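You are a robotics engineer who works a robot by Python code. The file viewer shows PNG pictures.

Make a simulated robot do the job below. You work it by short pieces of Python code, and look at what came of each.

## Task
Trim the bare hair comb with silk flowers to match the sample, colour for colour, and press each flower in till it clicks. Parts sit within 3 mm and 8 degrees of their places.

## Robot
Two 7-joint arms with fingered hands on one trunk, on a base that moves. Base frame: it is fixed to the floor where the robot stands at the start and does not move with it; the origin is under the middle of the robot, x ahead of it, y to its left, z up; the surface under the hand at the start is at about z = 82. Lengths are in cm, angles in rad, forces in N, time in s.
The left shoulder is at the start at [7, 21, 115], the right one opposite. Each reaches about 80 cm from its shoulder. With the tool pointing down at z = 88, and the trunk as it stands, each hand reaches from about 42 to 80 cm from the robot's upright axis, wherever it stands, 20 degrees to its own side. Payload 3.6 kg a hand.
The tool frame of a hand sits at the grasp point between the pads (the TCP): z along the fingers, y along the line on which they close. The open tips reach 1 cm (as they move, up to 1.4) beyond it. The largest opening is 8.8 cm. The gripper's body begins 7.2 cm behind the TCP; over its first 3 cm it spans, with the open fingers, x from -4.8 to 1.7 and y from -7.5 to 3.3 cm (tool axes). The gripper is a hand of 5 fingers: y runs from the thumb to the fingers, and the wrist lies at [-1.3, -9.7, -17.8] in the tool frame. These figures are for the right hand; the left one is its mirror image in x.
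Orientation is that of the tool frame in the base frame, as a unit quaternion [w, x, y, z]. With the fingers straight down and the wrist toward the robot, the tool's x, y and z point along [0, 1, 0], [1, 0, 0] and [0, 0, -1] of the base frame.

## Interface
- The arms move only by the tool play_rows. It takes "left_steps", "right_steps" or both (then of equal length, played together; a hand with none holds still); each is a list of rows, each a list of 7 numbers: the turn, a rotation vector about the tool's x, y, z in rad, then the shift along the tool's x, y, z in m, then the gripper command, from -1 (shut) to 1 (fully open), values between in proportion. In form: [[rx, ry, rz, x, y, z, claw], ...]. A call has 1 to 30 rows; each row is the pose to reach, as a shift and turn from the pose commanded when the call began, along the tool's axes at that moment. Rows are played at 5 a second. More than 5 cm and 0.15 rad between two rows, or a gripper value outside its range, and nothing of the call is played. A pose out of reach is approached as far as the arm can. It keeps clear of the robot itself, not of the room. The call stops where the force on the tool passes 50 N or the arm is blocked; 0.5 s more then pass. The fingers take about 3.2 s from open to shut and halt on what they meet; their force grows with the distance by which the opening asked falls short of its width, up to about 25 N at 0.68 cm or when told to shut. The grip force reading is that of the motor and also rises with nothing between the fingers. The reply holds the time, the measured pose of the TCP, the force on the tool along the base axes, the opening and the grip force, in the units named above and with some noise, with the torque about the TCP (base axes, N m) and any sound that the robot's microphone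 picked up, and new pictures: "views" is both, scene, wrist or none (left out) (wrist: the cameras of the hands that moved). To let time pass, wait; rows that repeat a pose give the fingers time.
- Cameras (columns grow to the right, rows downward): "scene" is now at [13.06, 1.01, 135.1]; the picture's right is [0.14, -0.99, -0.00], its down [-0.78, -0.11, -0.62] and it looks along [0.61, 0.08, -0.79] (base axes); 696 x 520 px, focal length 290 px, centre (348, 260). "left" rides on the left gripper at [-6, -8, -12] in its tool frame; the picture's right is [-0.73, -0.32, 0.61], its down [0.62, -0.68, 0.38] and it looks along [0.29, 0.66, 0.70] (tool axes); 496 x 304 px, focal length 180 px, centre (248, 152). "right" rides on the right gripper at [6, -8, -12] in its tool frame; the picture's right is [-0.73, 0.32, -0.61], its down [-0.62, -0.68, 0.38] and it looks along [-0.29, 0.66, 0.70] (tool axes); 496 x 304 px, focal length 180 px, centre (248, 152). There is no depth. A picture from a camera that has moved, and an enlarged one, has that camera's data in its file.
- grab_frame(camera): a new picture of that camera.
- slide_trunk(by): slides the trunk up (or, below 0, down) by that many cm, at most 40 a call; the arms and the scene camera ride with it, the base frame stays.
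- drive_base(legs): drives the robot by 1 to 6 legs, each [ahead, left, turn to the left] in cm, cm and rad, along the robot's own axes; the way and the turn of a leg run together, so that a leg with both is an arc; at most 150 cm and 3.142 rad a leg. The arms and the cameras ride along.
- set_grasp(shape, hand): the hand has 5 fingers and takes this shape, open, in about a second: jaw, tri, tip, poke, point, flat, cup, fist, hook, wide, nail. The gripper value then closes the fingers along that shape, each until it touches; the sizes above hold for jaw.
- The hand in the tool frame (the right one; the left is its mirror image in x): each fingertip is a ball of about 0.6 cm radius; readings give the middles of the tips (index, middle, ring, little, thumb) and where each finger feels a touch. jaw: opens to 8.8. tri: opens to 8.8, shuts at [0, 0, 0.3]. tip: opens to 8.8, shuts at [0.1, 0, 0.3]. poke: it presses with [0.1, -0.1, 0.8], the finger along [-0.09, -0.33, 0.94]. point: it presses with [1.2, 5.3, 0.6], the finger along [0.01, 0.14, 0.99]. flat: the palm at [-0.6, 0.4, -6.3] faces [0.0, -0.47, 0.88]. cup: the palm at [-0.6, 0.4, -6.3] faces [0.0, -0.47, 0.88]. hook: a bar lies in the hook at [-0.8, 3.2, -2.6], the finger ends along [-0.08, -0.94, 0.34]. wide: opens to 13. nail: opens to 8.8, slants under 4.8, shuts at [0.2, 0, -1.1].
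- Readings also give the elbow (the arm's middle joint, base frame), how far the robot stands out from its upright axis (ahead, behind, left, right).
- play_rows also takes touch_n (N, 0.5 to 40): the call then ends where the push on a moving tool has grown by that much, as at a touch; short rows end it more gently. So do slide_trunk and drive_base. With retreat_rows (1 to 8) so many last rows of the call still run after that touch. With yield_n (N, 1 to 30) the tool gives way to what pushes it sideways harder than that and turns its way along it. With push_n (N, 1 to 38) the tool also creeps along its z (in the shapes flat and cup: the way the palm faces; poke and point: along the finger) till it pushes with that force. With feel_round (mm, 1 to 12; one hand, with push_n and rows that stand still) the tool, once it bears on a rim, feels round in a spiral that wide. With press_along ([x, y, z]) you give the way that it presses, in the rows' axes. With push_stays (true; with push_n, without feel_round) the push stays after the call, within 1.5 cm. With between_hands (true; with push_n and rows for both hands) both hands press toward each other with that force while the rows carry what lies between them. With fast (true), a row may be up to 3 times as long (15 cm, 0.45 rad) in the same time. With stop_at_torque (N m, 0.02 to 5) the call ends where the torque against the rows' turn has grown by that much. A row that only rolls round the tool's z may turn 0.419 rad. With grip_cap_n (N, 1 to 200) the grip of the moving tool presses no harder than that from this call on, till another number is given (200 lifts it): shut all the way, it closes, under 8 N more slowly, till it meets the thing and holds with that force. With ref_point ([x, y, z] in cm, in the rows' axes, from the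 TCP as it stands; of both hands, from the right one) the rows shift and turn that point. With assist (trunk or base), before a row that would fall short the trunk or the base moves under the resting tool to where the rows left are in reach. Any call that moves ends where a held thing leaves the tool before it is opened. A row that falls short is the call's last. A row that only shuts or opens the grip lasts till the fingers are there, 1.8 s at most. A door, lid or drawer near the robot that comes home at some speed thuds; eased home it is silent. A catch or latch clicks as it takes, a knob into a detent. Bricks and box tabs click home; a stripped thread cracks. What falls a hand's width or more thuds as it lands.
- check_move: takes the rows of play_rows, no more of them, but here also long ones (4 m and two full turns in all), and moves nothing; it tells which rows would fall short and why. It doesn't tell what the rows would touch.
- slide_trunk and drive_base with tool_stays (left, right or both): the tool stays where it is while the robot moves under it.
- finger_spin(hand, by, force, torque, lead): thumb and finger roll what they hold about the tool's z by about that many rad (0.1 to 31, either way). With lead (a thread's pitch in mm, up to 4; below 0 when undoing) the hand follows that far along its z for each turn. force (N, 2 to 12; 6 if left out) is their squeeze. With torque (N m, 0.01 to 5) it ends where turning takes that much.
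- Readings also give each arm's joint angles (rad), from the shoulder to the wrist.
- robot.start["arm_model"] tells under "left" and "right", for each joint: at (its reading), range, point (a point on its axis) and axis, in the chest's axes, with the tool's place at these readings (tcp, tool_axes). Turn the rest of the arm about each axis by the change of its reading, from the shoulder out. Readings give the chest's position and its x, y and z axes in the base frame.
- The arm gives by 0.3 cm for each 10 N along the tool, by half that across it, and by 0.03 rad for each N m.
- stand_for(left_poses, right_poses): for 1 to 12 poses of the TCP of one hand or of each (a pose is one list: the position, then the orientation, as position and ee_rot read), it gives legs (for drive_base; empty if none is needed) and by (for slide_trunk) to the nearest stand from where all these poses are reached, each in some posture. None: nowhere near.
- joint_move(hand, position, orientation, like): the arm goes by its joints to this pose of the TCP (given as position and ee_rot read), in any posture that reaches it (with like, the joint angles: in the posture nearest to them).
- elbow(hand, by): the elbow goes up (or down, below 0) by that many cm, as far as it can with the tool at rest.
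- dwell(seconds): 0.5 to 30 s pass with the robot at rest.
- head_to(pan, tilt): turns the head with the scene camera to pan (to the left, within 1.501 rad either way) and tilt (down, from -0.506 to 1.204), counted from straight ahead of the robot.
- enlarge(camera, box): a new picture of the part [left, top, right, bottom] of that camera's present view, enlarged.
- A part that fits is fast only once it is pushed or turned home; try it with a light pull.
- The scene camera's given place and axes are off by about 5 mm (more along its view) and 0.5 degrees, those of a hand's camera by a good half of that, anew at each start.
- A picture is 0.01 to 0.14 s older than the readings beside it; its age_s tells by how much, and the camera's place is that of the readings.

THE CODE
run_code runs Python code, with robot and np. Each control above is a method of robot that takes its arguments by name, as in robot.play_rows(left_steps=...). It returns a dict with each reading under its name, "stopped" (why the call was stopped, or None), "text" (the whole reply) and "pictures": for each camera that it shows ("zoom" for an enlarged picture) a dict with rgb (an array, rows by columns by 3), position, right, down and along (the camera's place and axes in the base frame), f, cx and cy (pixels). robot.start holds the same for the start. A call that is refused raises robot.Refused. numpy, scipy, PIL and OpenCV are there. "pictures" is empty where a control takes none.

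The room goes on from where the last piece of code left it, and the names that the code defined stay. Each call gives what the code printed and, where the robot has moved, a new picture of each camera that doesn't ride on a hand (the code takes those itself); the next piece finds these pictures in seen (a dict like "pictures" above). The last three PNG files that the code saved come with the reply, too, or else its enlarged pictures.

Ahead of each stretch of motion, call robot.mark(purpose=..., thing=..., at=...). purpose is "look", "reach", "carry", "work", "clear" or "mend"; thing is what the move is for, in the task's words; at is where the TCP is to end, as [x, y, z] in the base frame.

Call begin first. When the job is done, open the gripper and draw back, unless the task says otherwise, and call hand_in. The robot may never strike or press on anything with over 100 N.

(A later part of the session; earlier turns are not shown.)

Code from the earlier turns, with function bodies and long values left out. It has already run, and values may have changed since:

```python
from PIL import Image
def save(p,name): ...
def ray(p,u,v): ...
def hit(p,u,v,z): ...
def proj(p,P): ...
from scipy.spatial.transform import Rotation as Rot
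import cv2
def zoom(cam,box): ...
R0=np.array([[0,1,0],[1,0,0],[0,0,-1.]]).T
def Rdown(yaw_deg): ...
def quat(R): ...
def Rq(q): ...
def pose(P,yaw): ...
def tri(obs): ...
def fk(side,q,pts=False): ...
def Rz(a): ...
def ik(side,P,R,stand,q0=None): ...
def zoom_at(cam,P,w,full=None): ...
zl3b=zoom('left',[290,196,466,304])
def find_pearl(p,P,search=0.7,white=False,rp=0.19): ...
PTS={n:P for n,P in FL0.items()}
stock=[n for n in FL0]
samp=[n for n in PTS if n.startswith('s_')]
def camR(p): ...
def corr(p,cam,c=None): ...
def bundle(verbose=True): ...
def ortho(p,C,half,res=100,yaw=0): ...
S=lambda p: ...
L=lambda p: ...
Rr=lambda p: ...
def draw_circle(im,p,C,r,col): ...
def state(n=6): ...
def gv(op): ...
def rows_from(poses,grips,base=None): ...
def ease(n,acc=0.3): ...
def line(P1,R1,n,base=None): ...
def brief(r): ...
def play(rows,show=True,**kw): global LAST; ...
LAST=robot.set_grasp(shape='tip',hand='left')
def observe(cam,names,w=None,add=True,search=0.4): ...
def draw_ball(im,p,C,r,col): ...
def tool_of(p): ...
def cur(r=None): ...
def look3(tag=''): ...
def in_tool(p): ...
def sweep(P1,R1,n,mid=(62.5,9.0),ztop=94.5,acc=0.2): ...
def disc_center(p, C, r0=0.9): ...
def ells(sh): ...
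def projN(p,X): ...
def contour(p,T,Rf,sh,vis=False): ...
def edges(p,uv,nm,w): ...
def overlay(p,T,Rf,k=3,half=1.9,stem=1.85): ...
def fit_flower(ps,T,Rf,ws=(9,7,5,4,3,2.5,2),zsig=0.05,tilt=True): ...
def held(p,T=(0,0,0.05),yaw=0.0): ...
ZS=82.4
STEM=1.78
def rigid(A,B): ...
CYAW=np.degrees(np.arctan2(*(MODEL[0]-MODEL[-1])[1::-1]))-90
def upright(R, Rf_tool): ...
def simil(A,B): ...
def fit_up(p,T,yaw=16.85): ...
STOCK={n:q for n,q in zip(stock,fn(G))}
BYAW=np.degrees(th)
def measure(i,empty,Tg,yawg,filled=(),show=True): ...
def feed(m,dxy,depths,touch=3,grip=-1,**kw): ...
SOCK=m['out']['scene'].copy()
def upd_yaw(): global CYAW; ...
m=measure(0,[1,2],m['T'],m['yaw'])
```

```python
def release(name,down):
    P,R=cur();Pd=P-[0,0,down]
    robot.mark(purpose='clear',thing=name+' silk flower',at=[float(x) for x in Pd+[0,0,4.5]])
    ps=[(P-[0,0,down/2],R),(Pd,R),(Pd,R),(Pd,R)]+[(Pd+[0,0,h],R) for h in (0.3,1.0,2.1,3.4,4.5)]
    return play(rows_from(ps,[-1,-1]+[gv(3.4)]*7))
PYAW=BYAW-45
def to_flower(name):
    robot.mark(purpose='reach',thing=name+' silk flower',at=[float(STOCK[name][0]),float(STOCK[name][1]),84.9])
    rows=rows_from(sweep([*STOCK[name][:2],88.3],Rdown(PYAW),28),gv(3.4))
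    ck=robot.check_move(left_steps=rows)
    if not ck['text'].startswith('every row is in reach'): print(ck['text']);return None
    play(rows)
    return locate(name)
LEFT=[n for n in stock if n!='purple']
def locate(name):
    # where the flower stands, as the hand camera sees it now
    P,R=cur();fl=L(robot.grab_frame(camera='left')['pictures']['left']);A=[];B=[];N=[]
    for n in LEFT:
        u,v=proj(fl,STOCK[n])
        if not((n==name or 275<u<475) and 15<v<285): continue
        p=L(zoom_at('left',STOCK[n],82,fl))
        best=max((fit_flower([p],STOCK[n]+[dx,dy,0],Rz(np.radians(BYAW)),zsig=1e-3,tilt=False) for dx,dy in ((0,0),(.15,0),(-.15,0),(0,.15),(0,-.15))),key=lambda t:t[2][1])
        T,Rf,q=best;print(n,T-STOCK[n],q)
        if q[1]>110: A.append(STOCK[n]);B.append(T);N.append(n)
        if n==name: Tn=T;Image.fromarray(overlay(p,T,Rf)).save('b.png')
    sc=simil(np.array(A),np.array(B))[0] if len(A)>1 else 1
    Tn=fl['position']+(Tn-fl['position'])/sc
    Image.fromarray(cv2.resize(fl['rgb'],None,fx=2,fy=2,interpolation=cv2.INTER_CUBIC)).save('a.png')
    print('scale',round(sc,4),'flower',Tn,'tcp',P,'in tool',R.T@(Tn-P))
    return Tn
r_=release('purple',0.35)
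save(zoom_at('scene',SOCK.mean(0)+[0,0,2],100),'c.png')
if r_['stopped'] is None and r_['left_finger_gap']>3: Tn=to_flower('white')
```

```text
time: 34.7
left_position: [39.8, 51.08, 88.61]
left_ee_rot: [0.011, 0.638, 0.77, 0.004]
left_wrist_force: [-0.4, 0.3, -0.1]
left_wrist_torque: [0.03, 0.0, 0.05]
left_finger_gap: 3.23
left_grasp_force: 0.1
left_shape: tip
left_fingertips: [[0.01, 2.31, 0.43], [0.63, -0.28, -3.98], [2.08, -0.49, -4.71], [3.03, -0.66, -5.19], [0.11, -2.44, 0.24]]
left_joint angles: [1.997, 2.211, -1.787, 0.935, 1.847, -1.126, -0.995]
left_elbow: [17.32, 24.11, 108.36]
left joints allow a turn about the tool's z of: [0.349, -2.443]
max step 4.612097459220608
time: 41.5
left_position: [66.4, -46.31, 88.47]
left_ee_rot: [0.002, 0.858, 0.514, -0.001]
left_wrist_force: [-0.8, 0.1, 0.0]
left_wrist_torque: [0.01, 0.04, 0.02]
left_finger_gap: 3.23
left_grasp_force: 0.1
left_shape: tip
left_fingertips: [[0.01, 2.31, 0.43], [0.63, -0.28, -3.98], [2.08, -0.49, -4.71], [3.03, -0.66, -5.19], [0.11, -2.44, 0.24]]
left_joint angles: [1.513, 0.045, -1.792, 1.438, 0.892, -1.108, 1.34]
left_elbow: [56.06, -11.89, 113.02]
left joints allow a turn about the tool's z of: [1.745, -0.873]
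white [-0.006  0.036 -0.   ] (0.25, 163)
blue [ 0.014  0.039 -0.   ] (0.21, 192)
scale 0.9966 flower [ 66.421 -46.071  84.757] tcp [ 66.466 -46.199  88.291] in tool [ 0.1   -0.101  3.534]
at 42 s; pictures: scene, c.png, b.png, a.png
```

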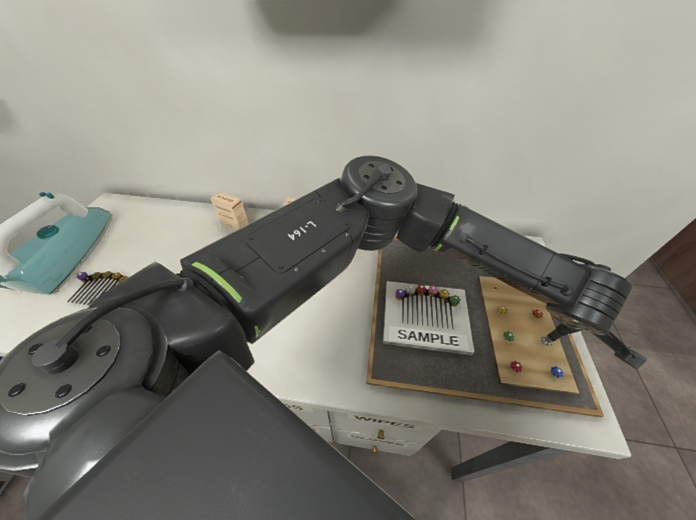

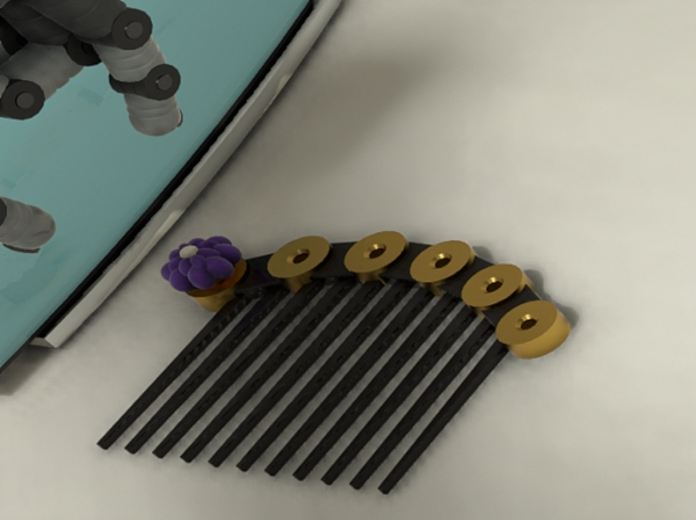

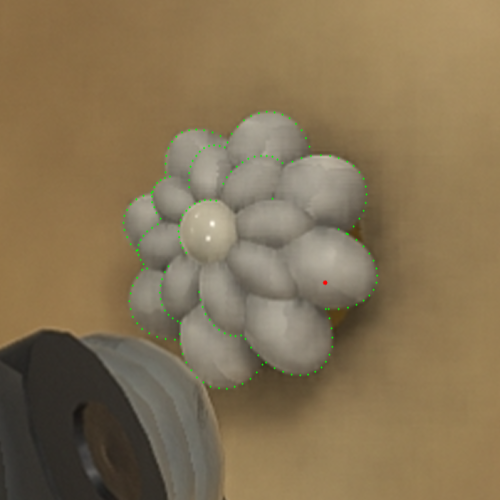

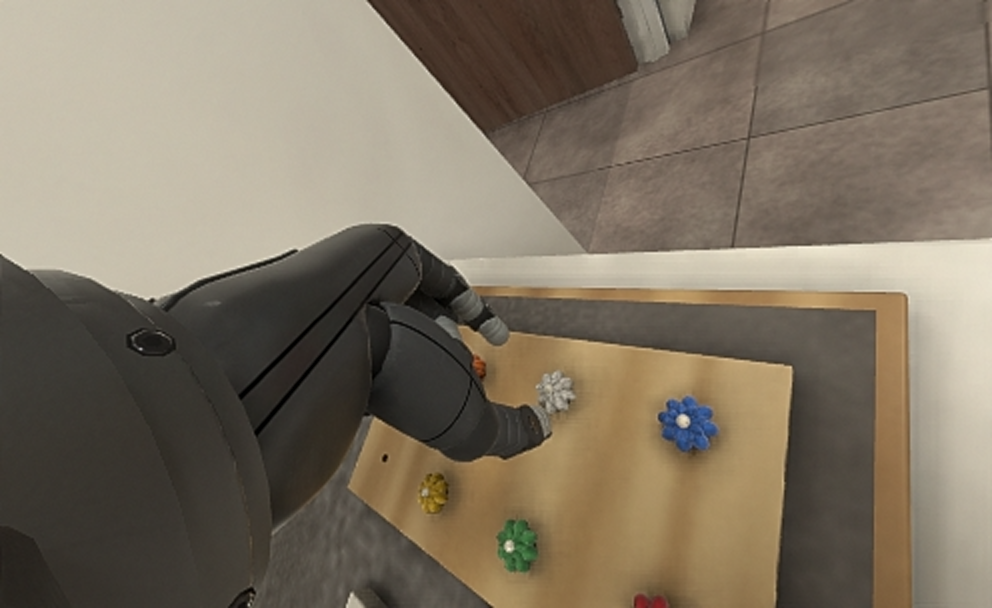

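```python
def grab(name,Tn):
    Pg=np.array([Tn[0],Tn[1],(Tn[2]+84.81)/2+0.17])
    r=play(rows_from(line(Pg,Rdown(PYAW),7),gv(3.4)),touch_n=3,show=False)
    print('down',r['stopped'],r['left_position'],r['left_wrist_force'],r.get('left_touch'))
    zl=zoom('left',[215,160,298,211]);T,Rf=held(zl,(0,0,0.17),0)
    if r['stopped'] or np.hypot(*T[:2])>0.25:
        save(zl,'a.png');return None
    dx,dy=[float(v)/100 if abs(v)>0.05 else 0 for v in (T[0],T[1]+0.02)]
    r=play([[0,0,0,dx,dy,0,-1]]*3,grip_cap_n=10)
    zl=zoom('left',[215,160,298,211]);Image.fromarray(cv2.resize(zl['rgb'],None,fx=2,fy=2,interpolation=cv2.INTER_CUBIC)).save('a.png')
    return held(zl,(0,0,T[2]),0)
h_=grab('white',Tn)
```

```text
down None [66.45, -45.91, 85.17] [-0.4, -0.1, 0.1] None
pearl [-0.195 -0.044  0.189] stem dir [0.009 0.001 1.   ] tip [-0.179 -0.042  2.039] yaw 0.0 (0.23, 173)
time: 44.7
left_position: [66.32, -46.25, 85.18]
left_ee_rot: [0.001, 0.857, 0.515, -0.001]
left_wrist_force: [0.1, -0.8, -0.3]
left_mean force: [0.26, -0.34, -0.13]
left_wrist_torque: [-0.02, -0.01, 0.01]
left_finger_gap: 1.75
left_grasp_force: 9.4
left_shape: tip
left_fingertips: [[0.0, 1.3, 0.32], [0.7, -0.3, -4.24], [2.1, -0.52, -4.84], [3.13, -0.79, -5.39], [0.03, -1.57, 0.12]]
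left_touch: [[-0.1, 0.86, 0.3], -, -, -, [0.06, -1.25, 0.2]]
left_joint angles: [1.447, 0.033, -1.819, 1.4, 0.827, -1.073, 1.36]
left_elbow: [55.82, -12.2, 110.95]
left joints allow a turn about the tool's z of: [1.745, -0.873]
pearl [ 0.013 -0.17   0.186] stem dir [0.036 0.023 0.999] tip [ 0.08  -0.127  2.035] yaw -2.9 (0.25, 132)
at 45 s; pictures: scene, a.png
```

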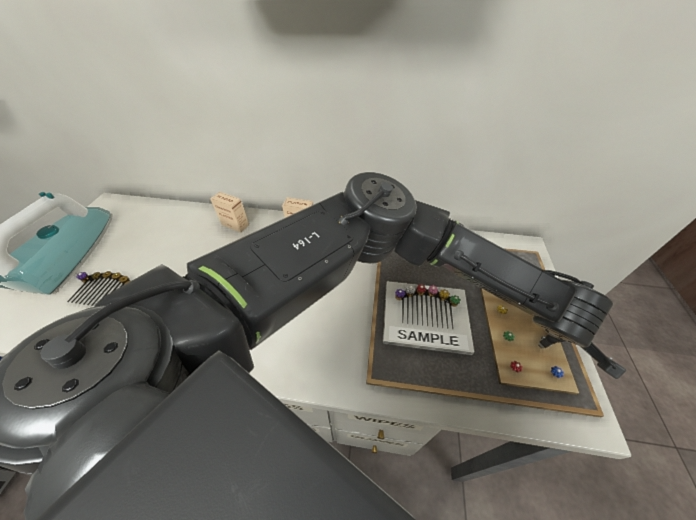

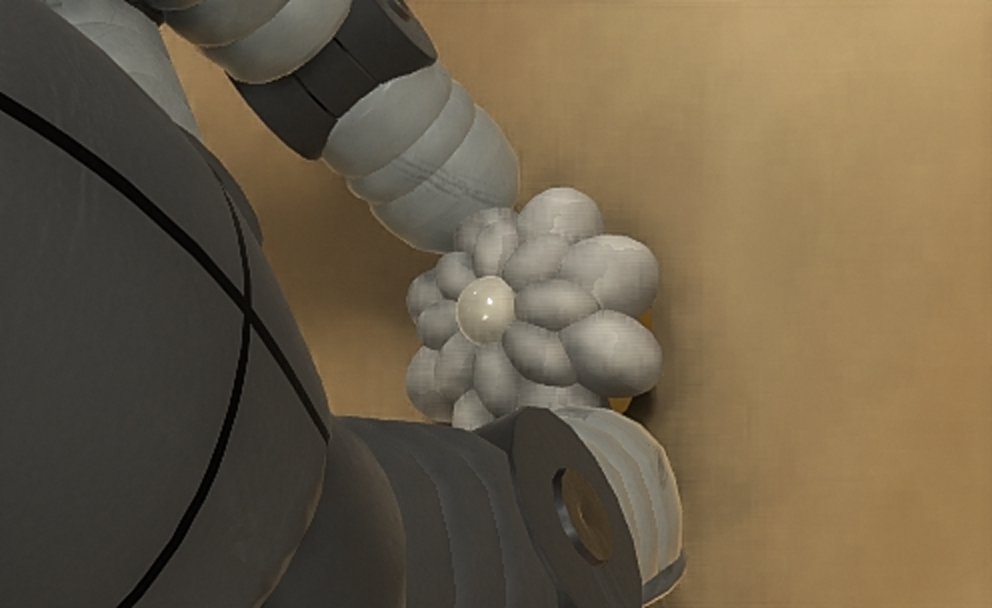

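```python
HP=1.22
def sweep2(P1,R1,n=27,lift=(0.4,1.3,2.8),mid=(62.5,9.0),ztop=94.5,acc=0.18):
    Pc,Rb=cur();P1=np.array(P1,float);t=np.linspace(0,1,400)[:,None]
    P0=Pc+[0,0,lift[-1]+1.5]
    c=2*np.array(mid)-(P0[:2]+P1[:2])/2
    xy=(1-t)**2*P0[:2]+2*t*(1-t)*c+t**2*P1[:2]
    z=P0[2]+(P1[2]-P0[2])*t+(ztop-(P0[2]+P1[2])/2)*(1-np.abs(2*t-1)**4)
    X=np.hstack([xy,z]);sl=np.r_[0,np.cumsum(np.linalg.norm(np.diff(X,axis=0),axis=1))];sl/=sl[-1]
    rv=Rot.from_matrix(Rb.T@R1).as_rotvec()
    ps=[(Pc+[0,0,h],Rb) for h in lift]+[(np.array([np.interp(k,sl,X[:,j]) for j in range(3)]),Rb@Rot.from_rotvec(rv*k).as_matrix()) for k in ease(n,acc)]
    print('max step',np.linalg.norm(np.diff([Pc]+[p[0] for p in ps],axis=0),axis=1).max().round(2))
    return ps
_held=held
def held(p,T=(0,0,0.05),yaw=0.0):
    # several starts, keep the best fit
    c=[]
    for dx,dy,y in ((0,0,yaw),(-T[0],-T[1],yaw),(-T[0],-T[1],0),(-T[0]+.1,-T[1],yaw+5),(-T[0]-.1,-T[1],yaw-5),(-T[0],-T[1]+.1,yaw),(-T[0],-T[1]-.1,yaw)):
        c.append(fit_flower([in_tool(p)],np.array(T)+[dx,dy,0],R0.T@Rz(np.radians(y)),zsig=0.02))
    T,Rf,q=max(c,key=lambda t:t[2][1])
    print('pearl',T,'stem dir',-Rf[:,2],'yaw',round(np.degrees(np.arctan2(Rf[0,0],Rf[1,0])),1),q)
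    return T,Rf
def carry(name,i,h_):
    robot.mark(purpose='carry',thing=name+' silk flower',at=[float(SOCK[i][0]),float(SOCK[i][1]),83.8])
    rows=rows_from(sweep2([*SOCK[i][:2],87.8],Rdown(CYAW)),-1)
    ck=robot.check_move(left_steps=rows)
    if not ck['text'].startswith('every row is in reach'): print(ck['text']);return None
    play(rows)
    if name in LEFT: LEFT.remove(name)
    return measure(i,list(range(i+1,6)),h_[0],np.degrees(np.arctan2(h_[1][0,0],h_[1][1,0])),filled=[])
m=carry('white',1,h_)
```

```text
max step 4.58
time: 52.0
left_position: [41.81, 49.52, 88.25]
left_ee_rot: [0.001, 0.613, 0.79, 0.002]
left_wrist_force: [0.5, -0.4, 0.5]
left_wrist_torque: [0.01, 0.0, 0.0]
left_finger_gap: 1.64
left_grasp_force: 9.5
left_shape: tip
left_fingertips: [[-0.1, 1.33, 0.32], [0.68, -0.24, -5.05], [2.13, -0.47, -5.47], [3.08, -0.47, -5.91], [0.03, -1.57, 0.12]]
left_touch: [[-0.12, 0.89, 0.32], -, -, -, [-0.07, -1.13, 0.22]]
left_joint angles: [1.941, 2.248, -1.824, 1.124, 1.789, -1.005, -0.785]
left_elbow: [16.17, 23.91, 108.84]
left joints allow a turn about the tool's z of: [0.524, -2.269]
pearl [-0.039 -0.116  0.176] stem dir [ 0.017 -0.014  1.   ] yaw -1.1 (0.24, 136)
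left n 4 comb shift [-0.228  0.006  0.163] turn 0.75 res 0.004
scene n 4 comb shift [ 0.028 -0.073 -0.001] turn 0.8 res 0.01
pearl rel. socket: hand cam [0.227 0.008 5.568]
scene cam [0.247 0.005 5.568] (0.22, 163) stereo [0.231 0.013 5.56 ] miss [0.019 0.005]
axis [ 0.015 -0.016  1.   ] [ 0.01  -0.008  1.   ] TIP rel [0.201 0.036 3.789] stereo [0.205 0.041 3.78 ]
at 52 s; pictures: scene, a.png, b.png
```

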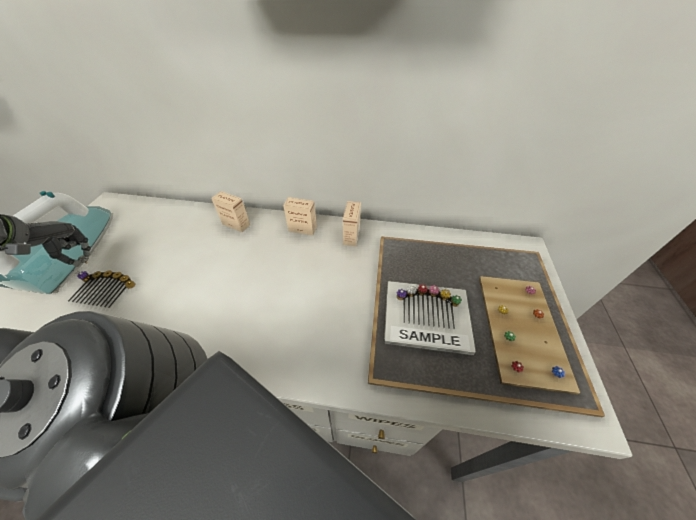

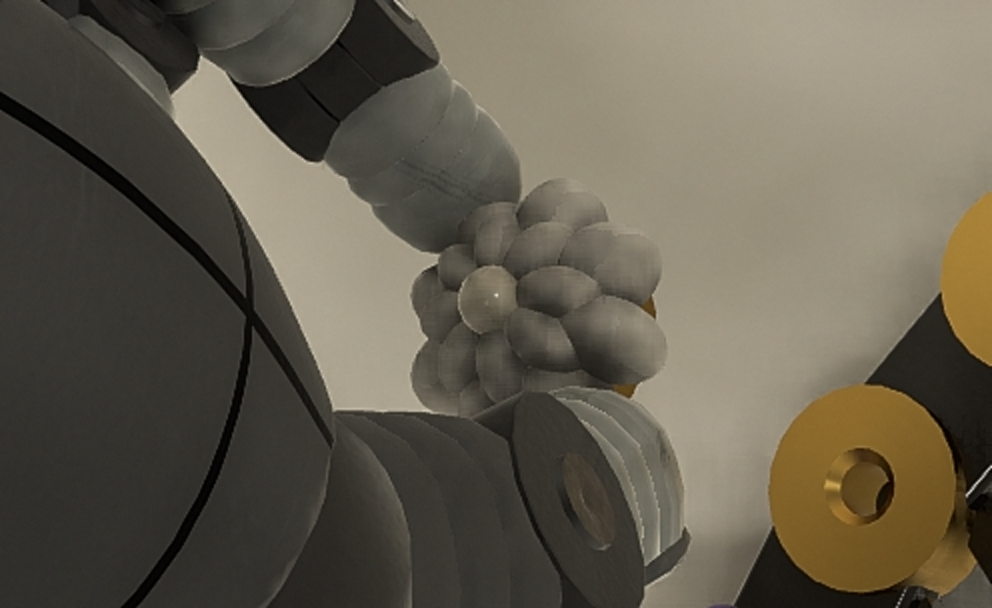

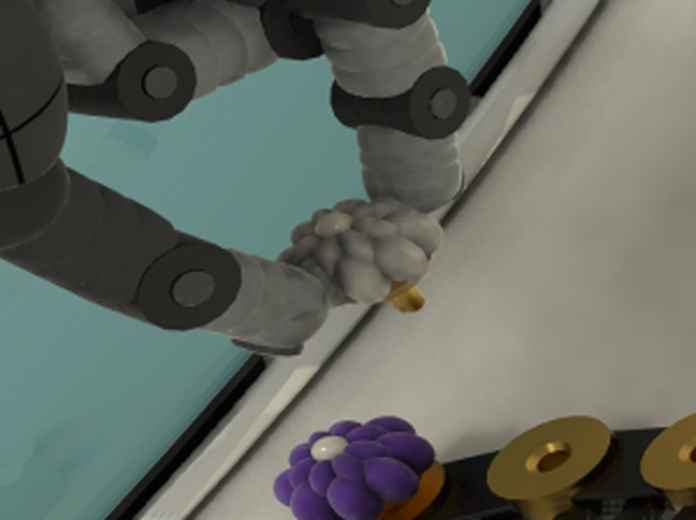

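```python
def tiprel(m): return (m['rel']+m['st'])/2-STEM*m['ax']+[0.008,0,0]
def adopt(m):
    global SOCK
    if 'scene' in m['out']: SOCK=m['out']['scene'].copy();SOCK[:,2]=ZS;upd_yaw()
def lower(m,i,filled=()):
    adopt(m)
    Rt=upright(m['R'],m['Rf']);tip_t=m['T']-STEM*m['Rf'][:,2]
    Pt=m['P']+m['R']@tip_t-tiprel(m)+[0,0,0.25]-Rt@tip_t
    play(rows_from(line(Pt,Rt,7),-1),touch_n=3)
    return measure(i,list(range(i+1,6)),m['T'],m['yaw'],filled=filled)
m=lower(m,1)
```

```text
time: 54.0
left_position: [41.61, 49.45, 84.98]
left_ee_rot: [0.01, 0.6, 0.8, -0.001]
left_wrist_force: [0.6, -0.3, -0.4]
left_wrist_torque: [-0.01, 0.01, 0.01]
left_finger_gap: 1.63
left_grasp_force: 10.2
left_shape: tip
left_fingertips: [[-0.29, 1.22, 0.36], [0.68, -0.24, -5.05], [2.13, -0.47, -5.47], [3.08, -0.47, -5.91], [-0.1, -1.61, 0.18]]
left_touch: [[-0.15, 0.89, 0.33], -, -, -, [-0.01, -1.24, 0.2]]
left_joint angles: [2.023, 2.255, -1.92, 1.072, 1.796, -0.956, -0.813]
left_elbow: [16.44, 23.56, 107.05]
left joints allow a turn about the tool's z of: [0.524, -2.443]
pearl [-0.069 -0.169  0.17 ] stem dir [ 0.008 -0.019  1.   ] yaw -7.4 (0.24, 142)
left n 4 comb shift [-0.083  0.068  0.06 ] turn -0.06 res 0.001
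scene n 4 comb shift [ 0.006 -0.003 -0.001] turn -0.0 res 0.014
pearl rel. socket: hand cam [-0.023 -0.024  2.259]
scene cam [-0.005 -0.045  2.259] (0.23, 154) stereo [-0.007 -0.003  2.226] miss [0.011 0.003]
axis [0.006 0.009 1.   ] [-0.007  0.019  1.   ] TIP rel [-0.035 -0.04   0.479] stereo [-0.018 -0.02   0.446]
at 54 s; pictures: scene, a.png, b.png
```

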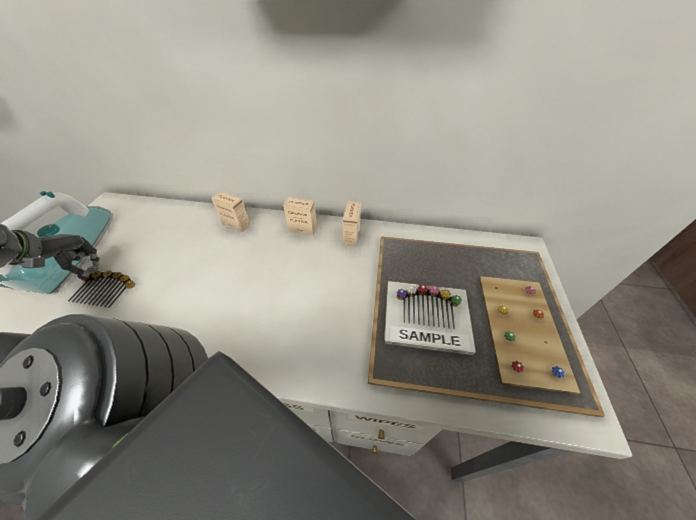

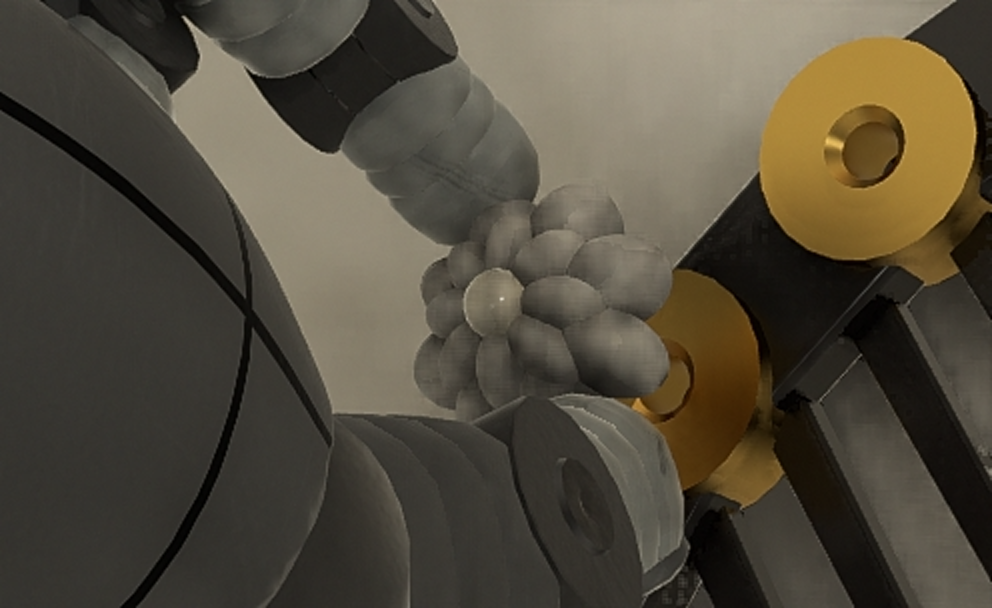

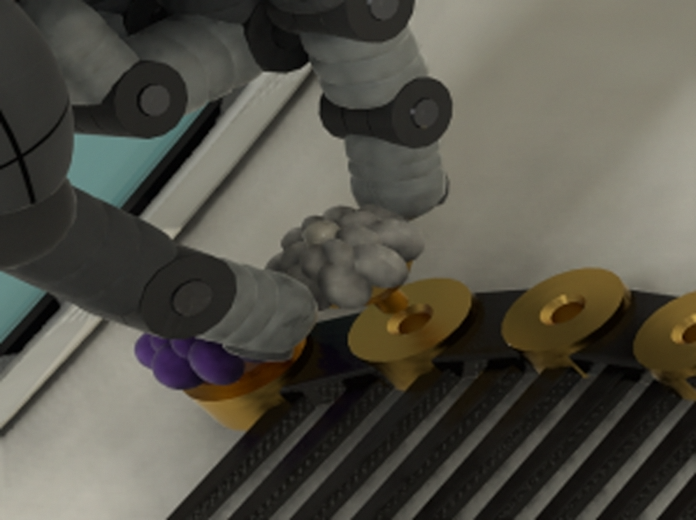

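```python
def press(name,m,i,filled=(),cap=7,touch=4.5):
    adopt(m);tr=tiprel(m)
    robot.mark(purpose='work',thing=name+' silk flower',at=[float(x) for x in m['P']-tr-[0,0,0.6]])
    R=m['R'];Rw=R@m['Rf'];y=np.degrees(np.arctan2(Rw[1,0],Rw[0,0]));dy=(CYAW-y+22.5)%45-22.5
    if abs(dy)<2: dy=0
    tip_t=m['T']-STEM*m['Rf'][:,2];tip0=m['P']+R@tip_t
    D=tr[2]+0.58+0.25;n=int(np.ceil(D/0.13));ps=[]
    for k in range(1,n+1):
        w=min(1,k/2);Rk=Rz(np.radians(dy*w))@R
        ps.append((tip0-np.r_[tr[:2],D*k/n]-Rk@tip_t,Rk))
    print('tip',tr,'turn',round(dy,1),'depth',round(D,2))
    play(rows_from(ps,-1),touch_n=touch,grip_cap_n=cap)
    return measure(i,list(range(i+1,6)),m['T'],m['yaw'],filled=filled)
m=press('white',m,1)
```

```text
tip [-0.018 -0.03   0.462] turn 6.5 depth 1.29
time: 56.8
left_position: [41.62, 49.55, 84.06]
left_ee_rot: [0.011, 0.553, 0.833, 0.002]
left_wrist_force: [0.3, 0.3, 0.9]
left_wrist_torque: [-0.01, 0.03, 0.0]
left_finger_gap: 1.56
left_grasp_force: 6.8
left_shape: tip
left_fingertips: [[-0.08, 1.32, 0.32], [0.68, -0.24, -5.05], [2.13, -0.47, -5.47], [3.08, -0.47, -5.91], [-0.08, -1.56, 0.28]]
left_touch: [[-0.06, 0.88, 0.28], -, -, -, [-0.13, -1.25, 0.27]]
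left_joint angles: [2.002, 2.281, -1.957, 1.136, 1.738, -0.853, -0.651]
left_elbow: [15.65, 22.99, 106.91]
left joints allow a turn about the tool's z of: [0.524, -0.349]
heard: snap
stopped in row 10 (left hand): the force on the tool changed by as much as was asked; the commanded pose now lies on the row's line, as far along as the tool got
pearl [-0.11  -0.143  0.161] stem dir [ 0.019 -0.014  1.   ] yaw 0.6 (0.26, 136)
left n 4 comb shift [-0.152 -0.088  0.13 ] turn -1.04 res 0.003
scene n 4 comb shift [ 0.024 -0.049 -0.   ] turn -1.01 res 0.012
pearl rel. socket: hand cam [-0.012 -0.013  1.252]
scene cam [ 0.006 -0.018  1.253] (0.25, 150) stereo [-0.006 -0.005  1.241] miss [0.015 0.004]
axis [ 0.002 -0.003  1.   ] [0.009 0.008 1.   ] TIP rel [-0.016 -0.009 -0.528] stereo [-0.011 -0.001 -0.539]
at 57 s; pictures: scene, a.png, b.png
```

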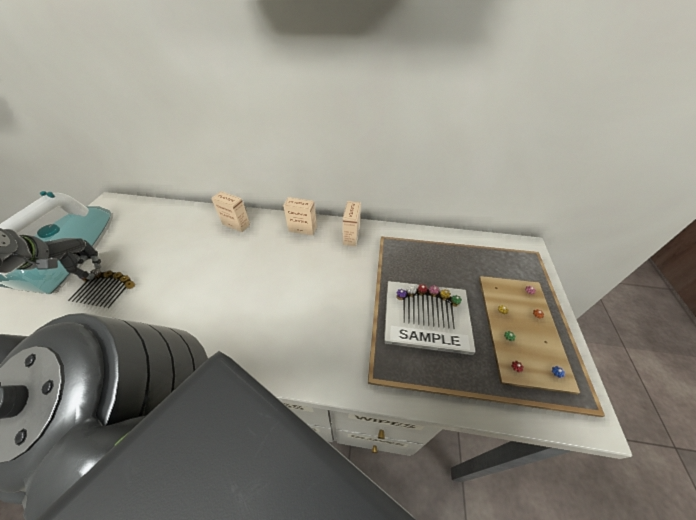

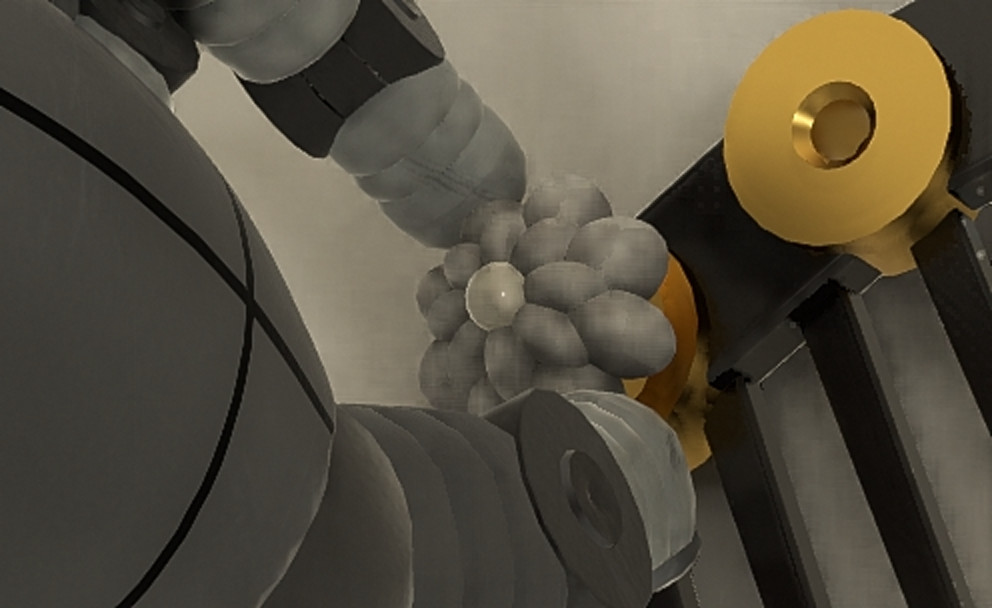

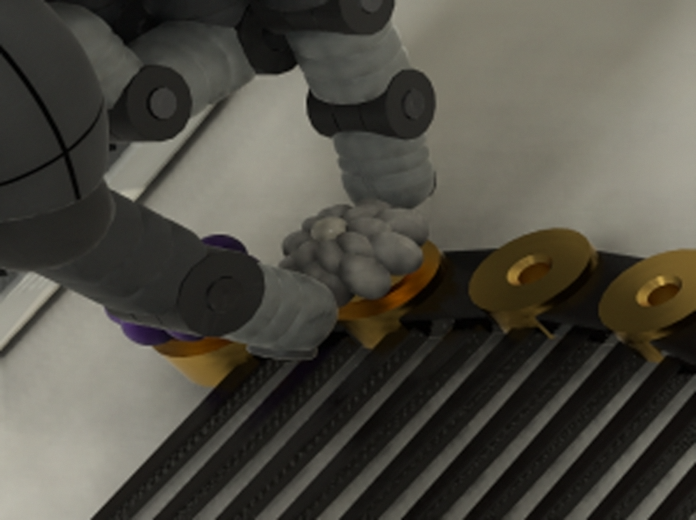

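```python
def yaw_of(Q): return np.degrees(np.arctan2(*(Q[0]-Q[-1])[1::-1]))-90
def relyaw(m):
    Rw=m['R']@m['Rf'];y=np.degrees(np.arctan2(Rw[1,0],Rw[0,0]));c=yaw_of(m['out']['left'])
    print('flower yaw',round(y,2),'comb',round(c,2),'rel',round(y-c,2));return y-c
relyaw(m)
adopt(m)
fl=L(robot.grab_frame(camera='left')['pictures']['left'])
zs=zoom_at('scene',SOCK[1]+[0,0,1],60)
T,Rf,q=fit_flower([S(zs)],SOCK[1]+[0,0,HP],Rz(np.radians(23)),zsig=1e-3,tilt=False);print(np.degrees(np.arctan2(Rf[1,0],Rf[0,0]))-CYAW,q)
Image.fromarray(np.hstack([overlay(in_tool(m['zl']),m['T'],m['Rf']),overlay(S(zs),T,Rf)])).save('a.png')
for n in samp:
    T,Rf,q=fit_up(L(zl3b),[*PTS[n][:2],86.1]);print(n,round(np.degrees(np.arctan2(Rf[1,0],Rf[0,0])),1),q)
```

```text
flower yaw 23.36 comb 14.24 rel 9.12
9.157347344427617 (0.24, 150)
s_purple 17.1 (0.25, 175)
s_white 16.8 (0.25, 143)
s_red 17.2 (0.29, 138)
s_pink 16.8 (0.25, 151)
s_yellow 17.0 (0.24, 154)
s_green 17.0 (0.22, 136)
at 57 s; pictures: a.png
```

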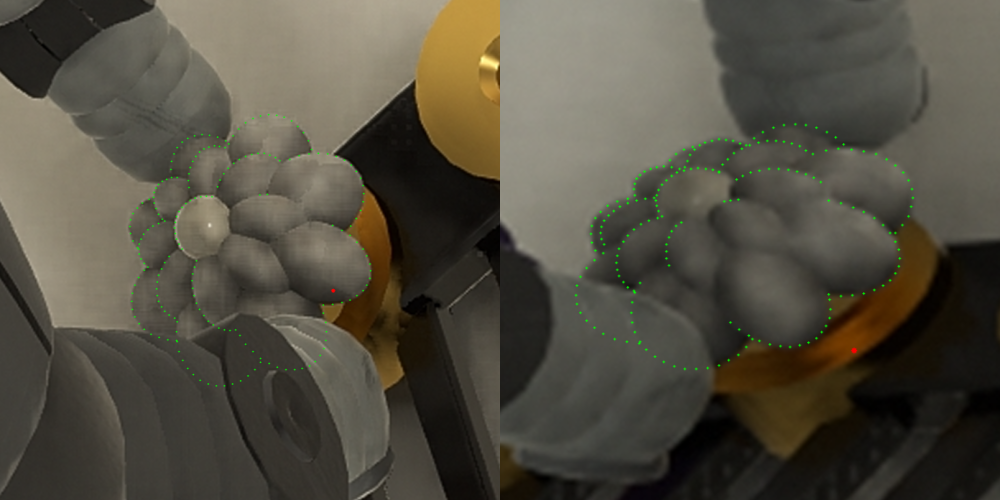

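```python
def twist(m,deg,down,n=4,**kw):
    P,R=cur();c=P+R@m['T'];ps=[(P-[0,0,down],R)]
    for k in range(1,n+1):
        Z=Rz(np.radians(deg*k/n));ps.append((c+Z@(P-c)-[0,0,down],Z@R))
    return play(rows_from(ps,-1),**kw)
robot.mark(purpose='mend',thing='white silk flower',at=[float(x) for x in m['P']])
twist(m,-6,0.2,touch_n=10)
m=measure(1,[2,3,4,5],m['T'],m['yaw']);relyaw(m)
```

```text
time: 58.3
left_position: [41.72, 49.52, 83.84]
left_ee_rot: [0.01, 0.594, 0.804, 0.003]
left_wrist_force: [-0.2, -0.4, 4.4]
left_wrist_torque: [-0.01, -0.01, 0.01]
left_finger_gap: 1.63
left_grasp_force: 7.3
left_shape: tip
left_fingertips: [[-0.1, 1.18, 0.37], [0.76, -0.18, -4.91], [2.13, -0.47, -5.47], [3.08, -0.47, -5.91], [-0.11, -1.57, 0.22]]
left_touch: [[-0.2, 0.88, 0.31], -, -, -, [-0.1, -1.18, 0.19]]
left_joint angles: [2.051, 2.262, -1.953, 1.065, 1.789, -0.925, -0.813]
left_elbow: [16.44, 23.45, 106.75]
left joints allow a turn about the tool's z of: [0.524, -2.443]
pearl [-0.062 -0.093  0.139] stem dir [ 0.026 -0.026  0.999] yaw 1.4 (0.27, 129)
left n 3 comb shift [-0.567 -0.028  0.11 ] turn -5.13 res 0.004
scene n 3 comb shift [-0.351 -0.098 -0.   ] turn -4.64 res 0.011
pearl rel. socket: hand cam [0.037 0.045 1.158]
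scene cam [0.056 0.106 1.158] (0.25, 153) stereo [0.001 0.002 1.226] miss [0.036 0.012]
axis [ 0.01  -0.009  1.   ] [0.002 0.005 1.   ] TIP rel [ 0.018  0.061 -0.622] stereo [-0.017  0.018 -0.553]
flower yaw 18.42 comb 9.14 rel 9.29
at 58 s; pictures: scene, a.png, b.png
```

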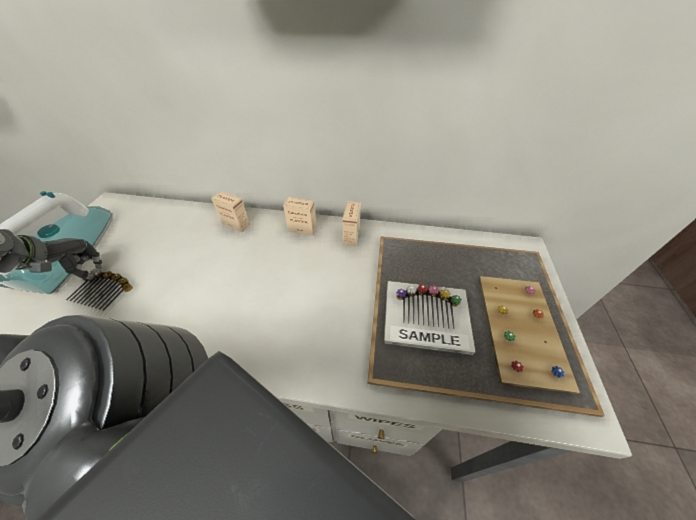

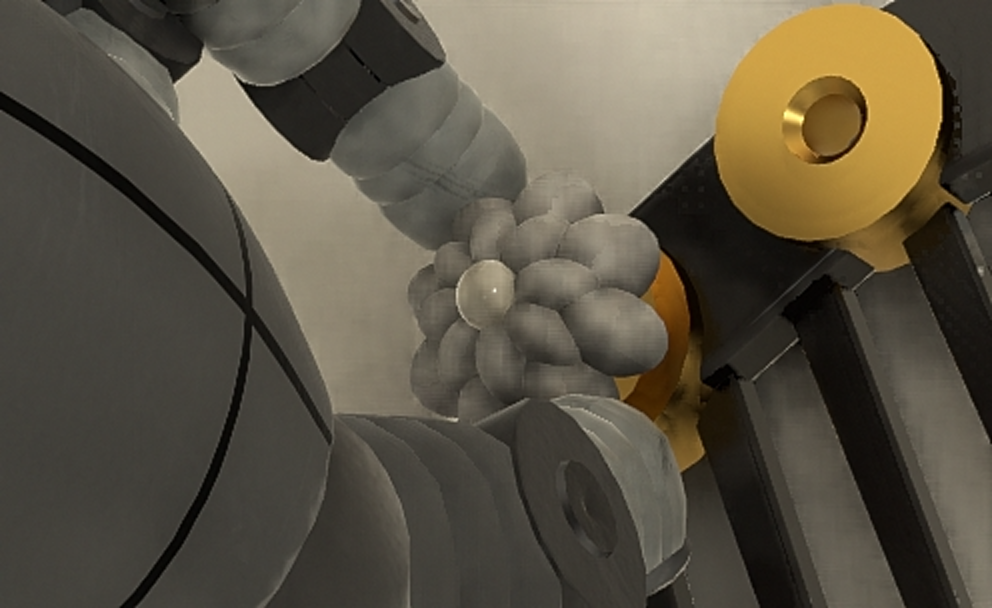

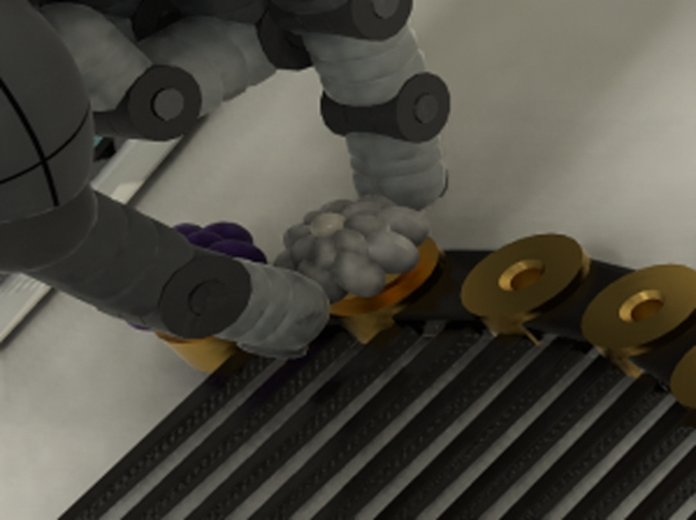

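```python
adopt(m)
def release(name,down):
    P,R=cur();Pd=P-[0,0,down]
    robot.mark(purpose='clear',thing=name+' silk flower',at=[float(x) for x in Pd+[0,0,4.0]])
    pre=[(P-[0,0,down/2],R),(Pd,R)] if down>0 else [(Pd,R)]
    ps=pre+[(Pd,R)]+[(Pd+[0,0,h],R) for h in (0.2,0.8,1.8,3.0,4.0)]
    return play(rows_from(ps,[-1]*len(pre)+[gv(3.4)]*6))
def comb_state(k,name='c.png'):
    # comb pose from the head camera, with the first k sockets filled
    global SOCK
    zs=zoom_at('scene',SOCK.mean(0)+[0,0,0.5],84);save(zs,name);p=S(zs)
    if k<5:
        for it in range(2):
            B=np.array([disc_center(p,SOCK[j])[0] for j in range(k,6)]);fn,th=rigid(SOCK[k:],B);SOCK=fn(SOCK)
    upd_yaw();print('comb',SOCK.mean(0),round(CYAW,2))
    for j in range(k):
        T,Rf,q=max((fit_flower([p],SOCK[j]+[0,0,HP],Rz(np.radians(CYAW+d)),zsig=1e-3) for d in (-6,0,6)),key=lambda t:t[2][1])
        print(j,'off',(T-SOCK[j]),'axis',Rf[:,2],'yaw',round(np.degrees(np.arctan2(Rf[1,0],Rf[0,0]))-CYAW,1),q)
r_=release('white',-0.13)
comb_state(2)
if r_['stopped'] is None and r_['left_finger_gap']>3: Tn=to_flower('red')
```

```text
time: 60.9
left_position: [41.76, 49.6, 87.68]
left_ee_rot: [0.01, 0.595, 0.803, 0.001]
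left_wrist_force: [0.8, -0.1, 0.2]
left_wrist_torque: [0.0, -0.04, -0.05]
left_finger_gap: 3.54
left_grasp_force: 0.2
left_shape: tip
left_fingertips: [[-0.17, 2.31, 0.31], [0.78, -0.25, -4.0], [2.09, -0.53, -4.69], [3.1, -0.53, -5.22], [0.02, -2.44, 0.21]]
left_joint angles: [1.953, 2.258, -1.841, 1.127, 1.782, -0.979, -0.744]
left_elbow: [15.93, 23.41, 108.42]
left joints allow a turn about the tool's z of: [0.524, -2.269]
comb [42.088 45.806 82.4  ] 7.99
0 off [0.008 0.026 1.22 ] axis [-0.006  0.014  1.   ] yaw -4.1 (0.24, 179)
1 off [0.007 0.016 1.22 ] axis [ 0.003 -0.001  1.   ] yaw 9.2 (0.25, 161)
max step 4.31381304264176
time: 67.1
left_position: [58.27, -41.34, 88.5]
left_ee_rot: [-0.002, 0.857, 0.515, 0.002]
left_wrist_force: [-0.7, -0.9, 0.3]
left_wrist_torque: [0.02, 0.01, -0.01]
left_finger_gap: 3.54
left_grasp_force: 0.1
left_shape: tip
left_fingertips: [[-0.17, 2.31, 0.31], [0.78, -0.25, -4.0], [2.09, -0.53, -4.69], [3.1, -0.53, -5.22], [0.02, -2.44, 0.21]]
left_joint angles: [1.644, 0.134, -1.941, 1.869, 0.841, -1.204, 1.689]
left_elbow: [56.7, -9.24, 117.26]
left joints allow a turn about the tool's z of: [0.873, -1.222]
red [ 0.026  0.047 -0.   ] (0.24, 184)
blue [0.023 0.045 0.   ] (0.24, 202)
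scale 1.0002 flower [ 58.648 -41.102  84.813] tcp [ 58.313 -41.266  88.431] in tool [0.287 0.23  3.619]
at 67 s; pictures: scene, c.png, b.png, a.png
```

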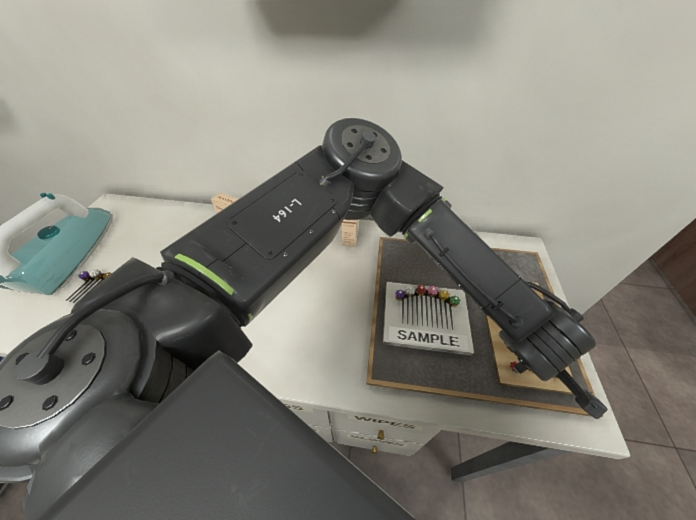

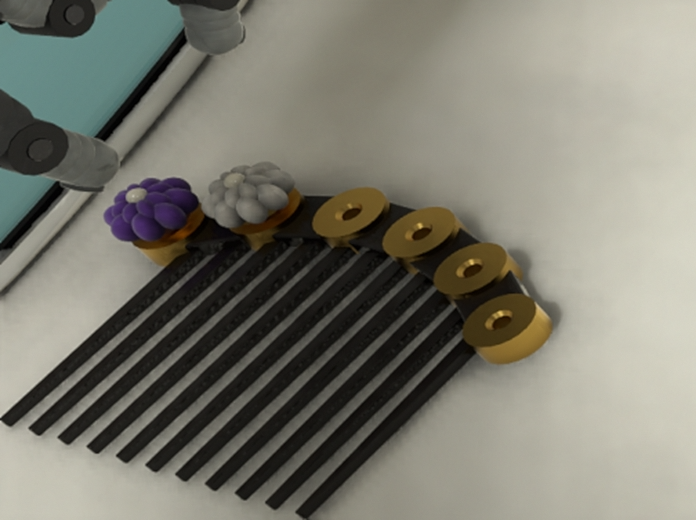

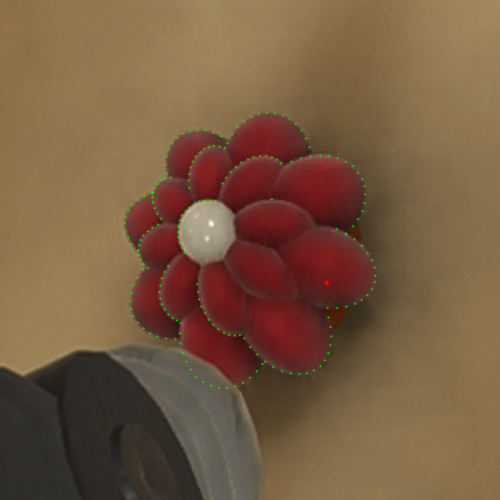

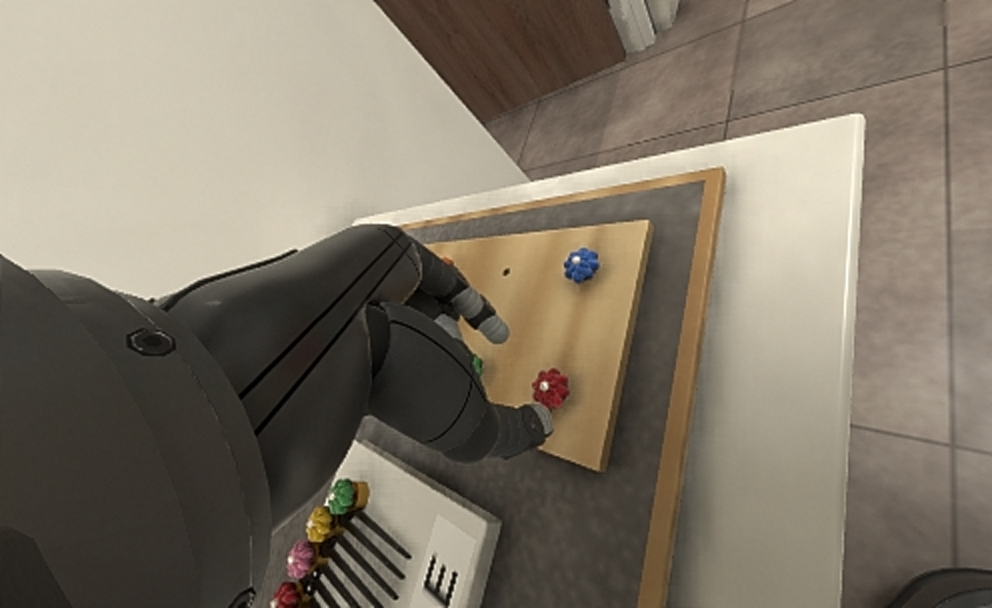

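```python
def grab(name,Tn):
    ft=np.array(LAST['left_fingertips']);mid=(ft[0]+ft[4])/2*[0.7,0.7,0]
    Pg=np.array([Tn[0],Tn[1],(Tn[2]+84.81)/2+0.17])-Rdown(PYAW)@mid
    r=play(rows_from(line(Pg,Rdown(PYAW),7),gv(3.4)),touch_n=3,show=False)
    print('down',r['stopped'],r['left_position'],r['left_wrist_force'],r.get('left_touch'))
    zl=zoom('left',[215,160,298,211]);T,Rf=held(zl,(0,0,0.17),0)
    if r['stopped'] or np.hypot(*T[:2])>0.35:
        save(zl,'a.png');return None
    dx,dy=[float(v)/100 if abs(v)>0.06 else 0 for v in (T-mid)[:2]]
    r=play([[0,0,0,dx,dy,0,-1]]*3,grip_cap_n=7)
    zl=zoom('left',[215,160,298,211]);Image.fromarray(cv2.resize(zl['rgb'],None,fx=2,fy=2,interpolation=cv2.INTER_CUBIC)).save('c.png')
    return held(zl,(0,0,T[2]),0)
def good(h_): return h_ is not None and LAST['left_grasp_force']>3 and np.hypot(*h_[0][:2])<0.3 and abs(h_[1][2,2])>0.99
h_=grab('red',Tn)
if good(h_): m=carry('red',2,h_);relyaw(m)
```

```text
down None [58.63, -41.04, 84.88] [-0.1, -1.0, 2.4] [[-0.29, 2.52, 0.98], None, None, None, None]
pearl [-0.005  0.072  0.129] stem dir [ 0.007 -0.012  1.   ] yaw 0.7 (0.29, 154)
time: 71.1
left_position: [58.84, -41.15, 85.02]
left_ee_rot: [0.002, 0.859, 0.511, 0.001]
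left_wrist_force: [1.7, 0.3, 4.1]
left_mean force: [1.01, -0.9, 3.44]
left_wrist_torque: [-0.03, -0.06, 0.02]
left_finger_gap: 1.62
left_grasp_force: 5.0
left_shape: tip
left_fingertips: [[0.04, 1.46, 0.39], [0.78, -0.25, -4.0], [2.09, -0.53, -4.69], [3.1, -0.53, -5.22], [-0.02, -1.63, 0.34]]
left_touch: [[-0.19, 1.46, 0.88], -, -, -, [-0.12, -1.07, 0.29]]
left_joint angles: [1.564, 0.136, -1.983, 1.82, 0.742, -1.161, 1.7]
left_elbow: [56.88, -8.94, 114.54]
left joints allow a turn about the tool's z of: [0.873, -1.222]
pearl [-0.083  0.022  0.107] stem dir [ 0.011 -0.032  0.999] yaw 0.2 (0.25, 161)
max step 4.27
time: 78.4
left_position: [42.5, 47.31, 87.97]
left_ee_rot: [-0.003, 0.654, 0.756, -0.002]
left_wrist_force: [0.1, -0.5, 0.3]
left_wrist_torque: [-0.01, 0.0, -0.03]
left_finger_gap: 1.52
left_grasp_force: 3.3
left_shape: tip
left_fingertips: [[0.05, 1.38, 0.32], [0.63, -0.23, -4.58], [2.1, -0.5, -5.12], [3.07, -0.47, -5.71], [-0.07, -1.56, 0.25]]
left_touch: [[-0.03, 0.96, 0.47], -, -, -, [-0.19, -1.04, 0.28]]
left_joint angles: [2.093, 2.29, -1.801, 1.189, 1.648, -1.136, -0.822]
left_elbow: [15.86, 23.03, 105.86]
left joints allow a turn about the tool's z of: [0.524, -2.443]
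pearl [-0.221 -0.012  0.078] stem dir [ 0.014 -0.03   0.999] yaw 2.8 (0.25, 166)
left n 3 comb shift [-0.202  0.064  0.126] turn -0.06 res 0.004
scene n 3 comb shift [ 0.001  0.016 -0.   ] turn -0.07 res 0.01
pearl rel. socket: hand cam [ 0.022 -0.017  5.184]
scene cam [0.023 0.024 5.184] (0.26, 170) stereo [-0.004 -0.04   5.227] miss [0.013 0.004]
axis [ 0.037 -0.011  0.999] [0.041 0.024 0.999] TIP rel [-0.043  0.003  3.405] stereo [-0.069 -0.02   3.448]
flower yaw 11.02 comb 7.92 rel 3.1
at 78 s; pictures: scene, c.png, a.png, b.png
```

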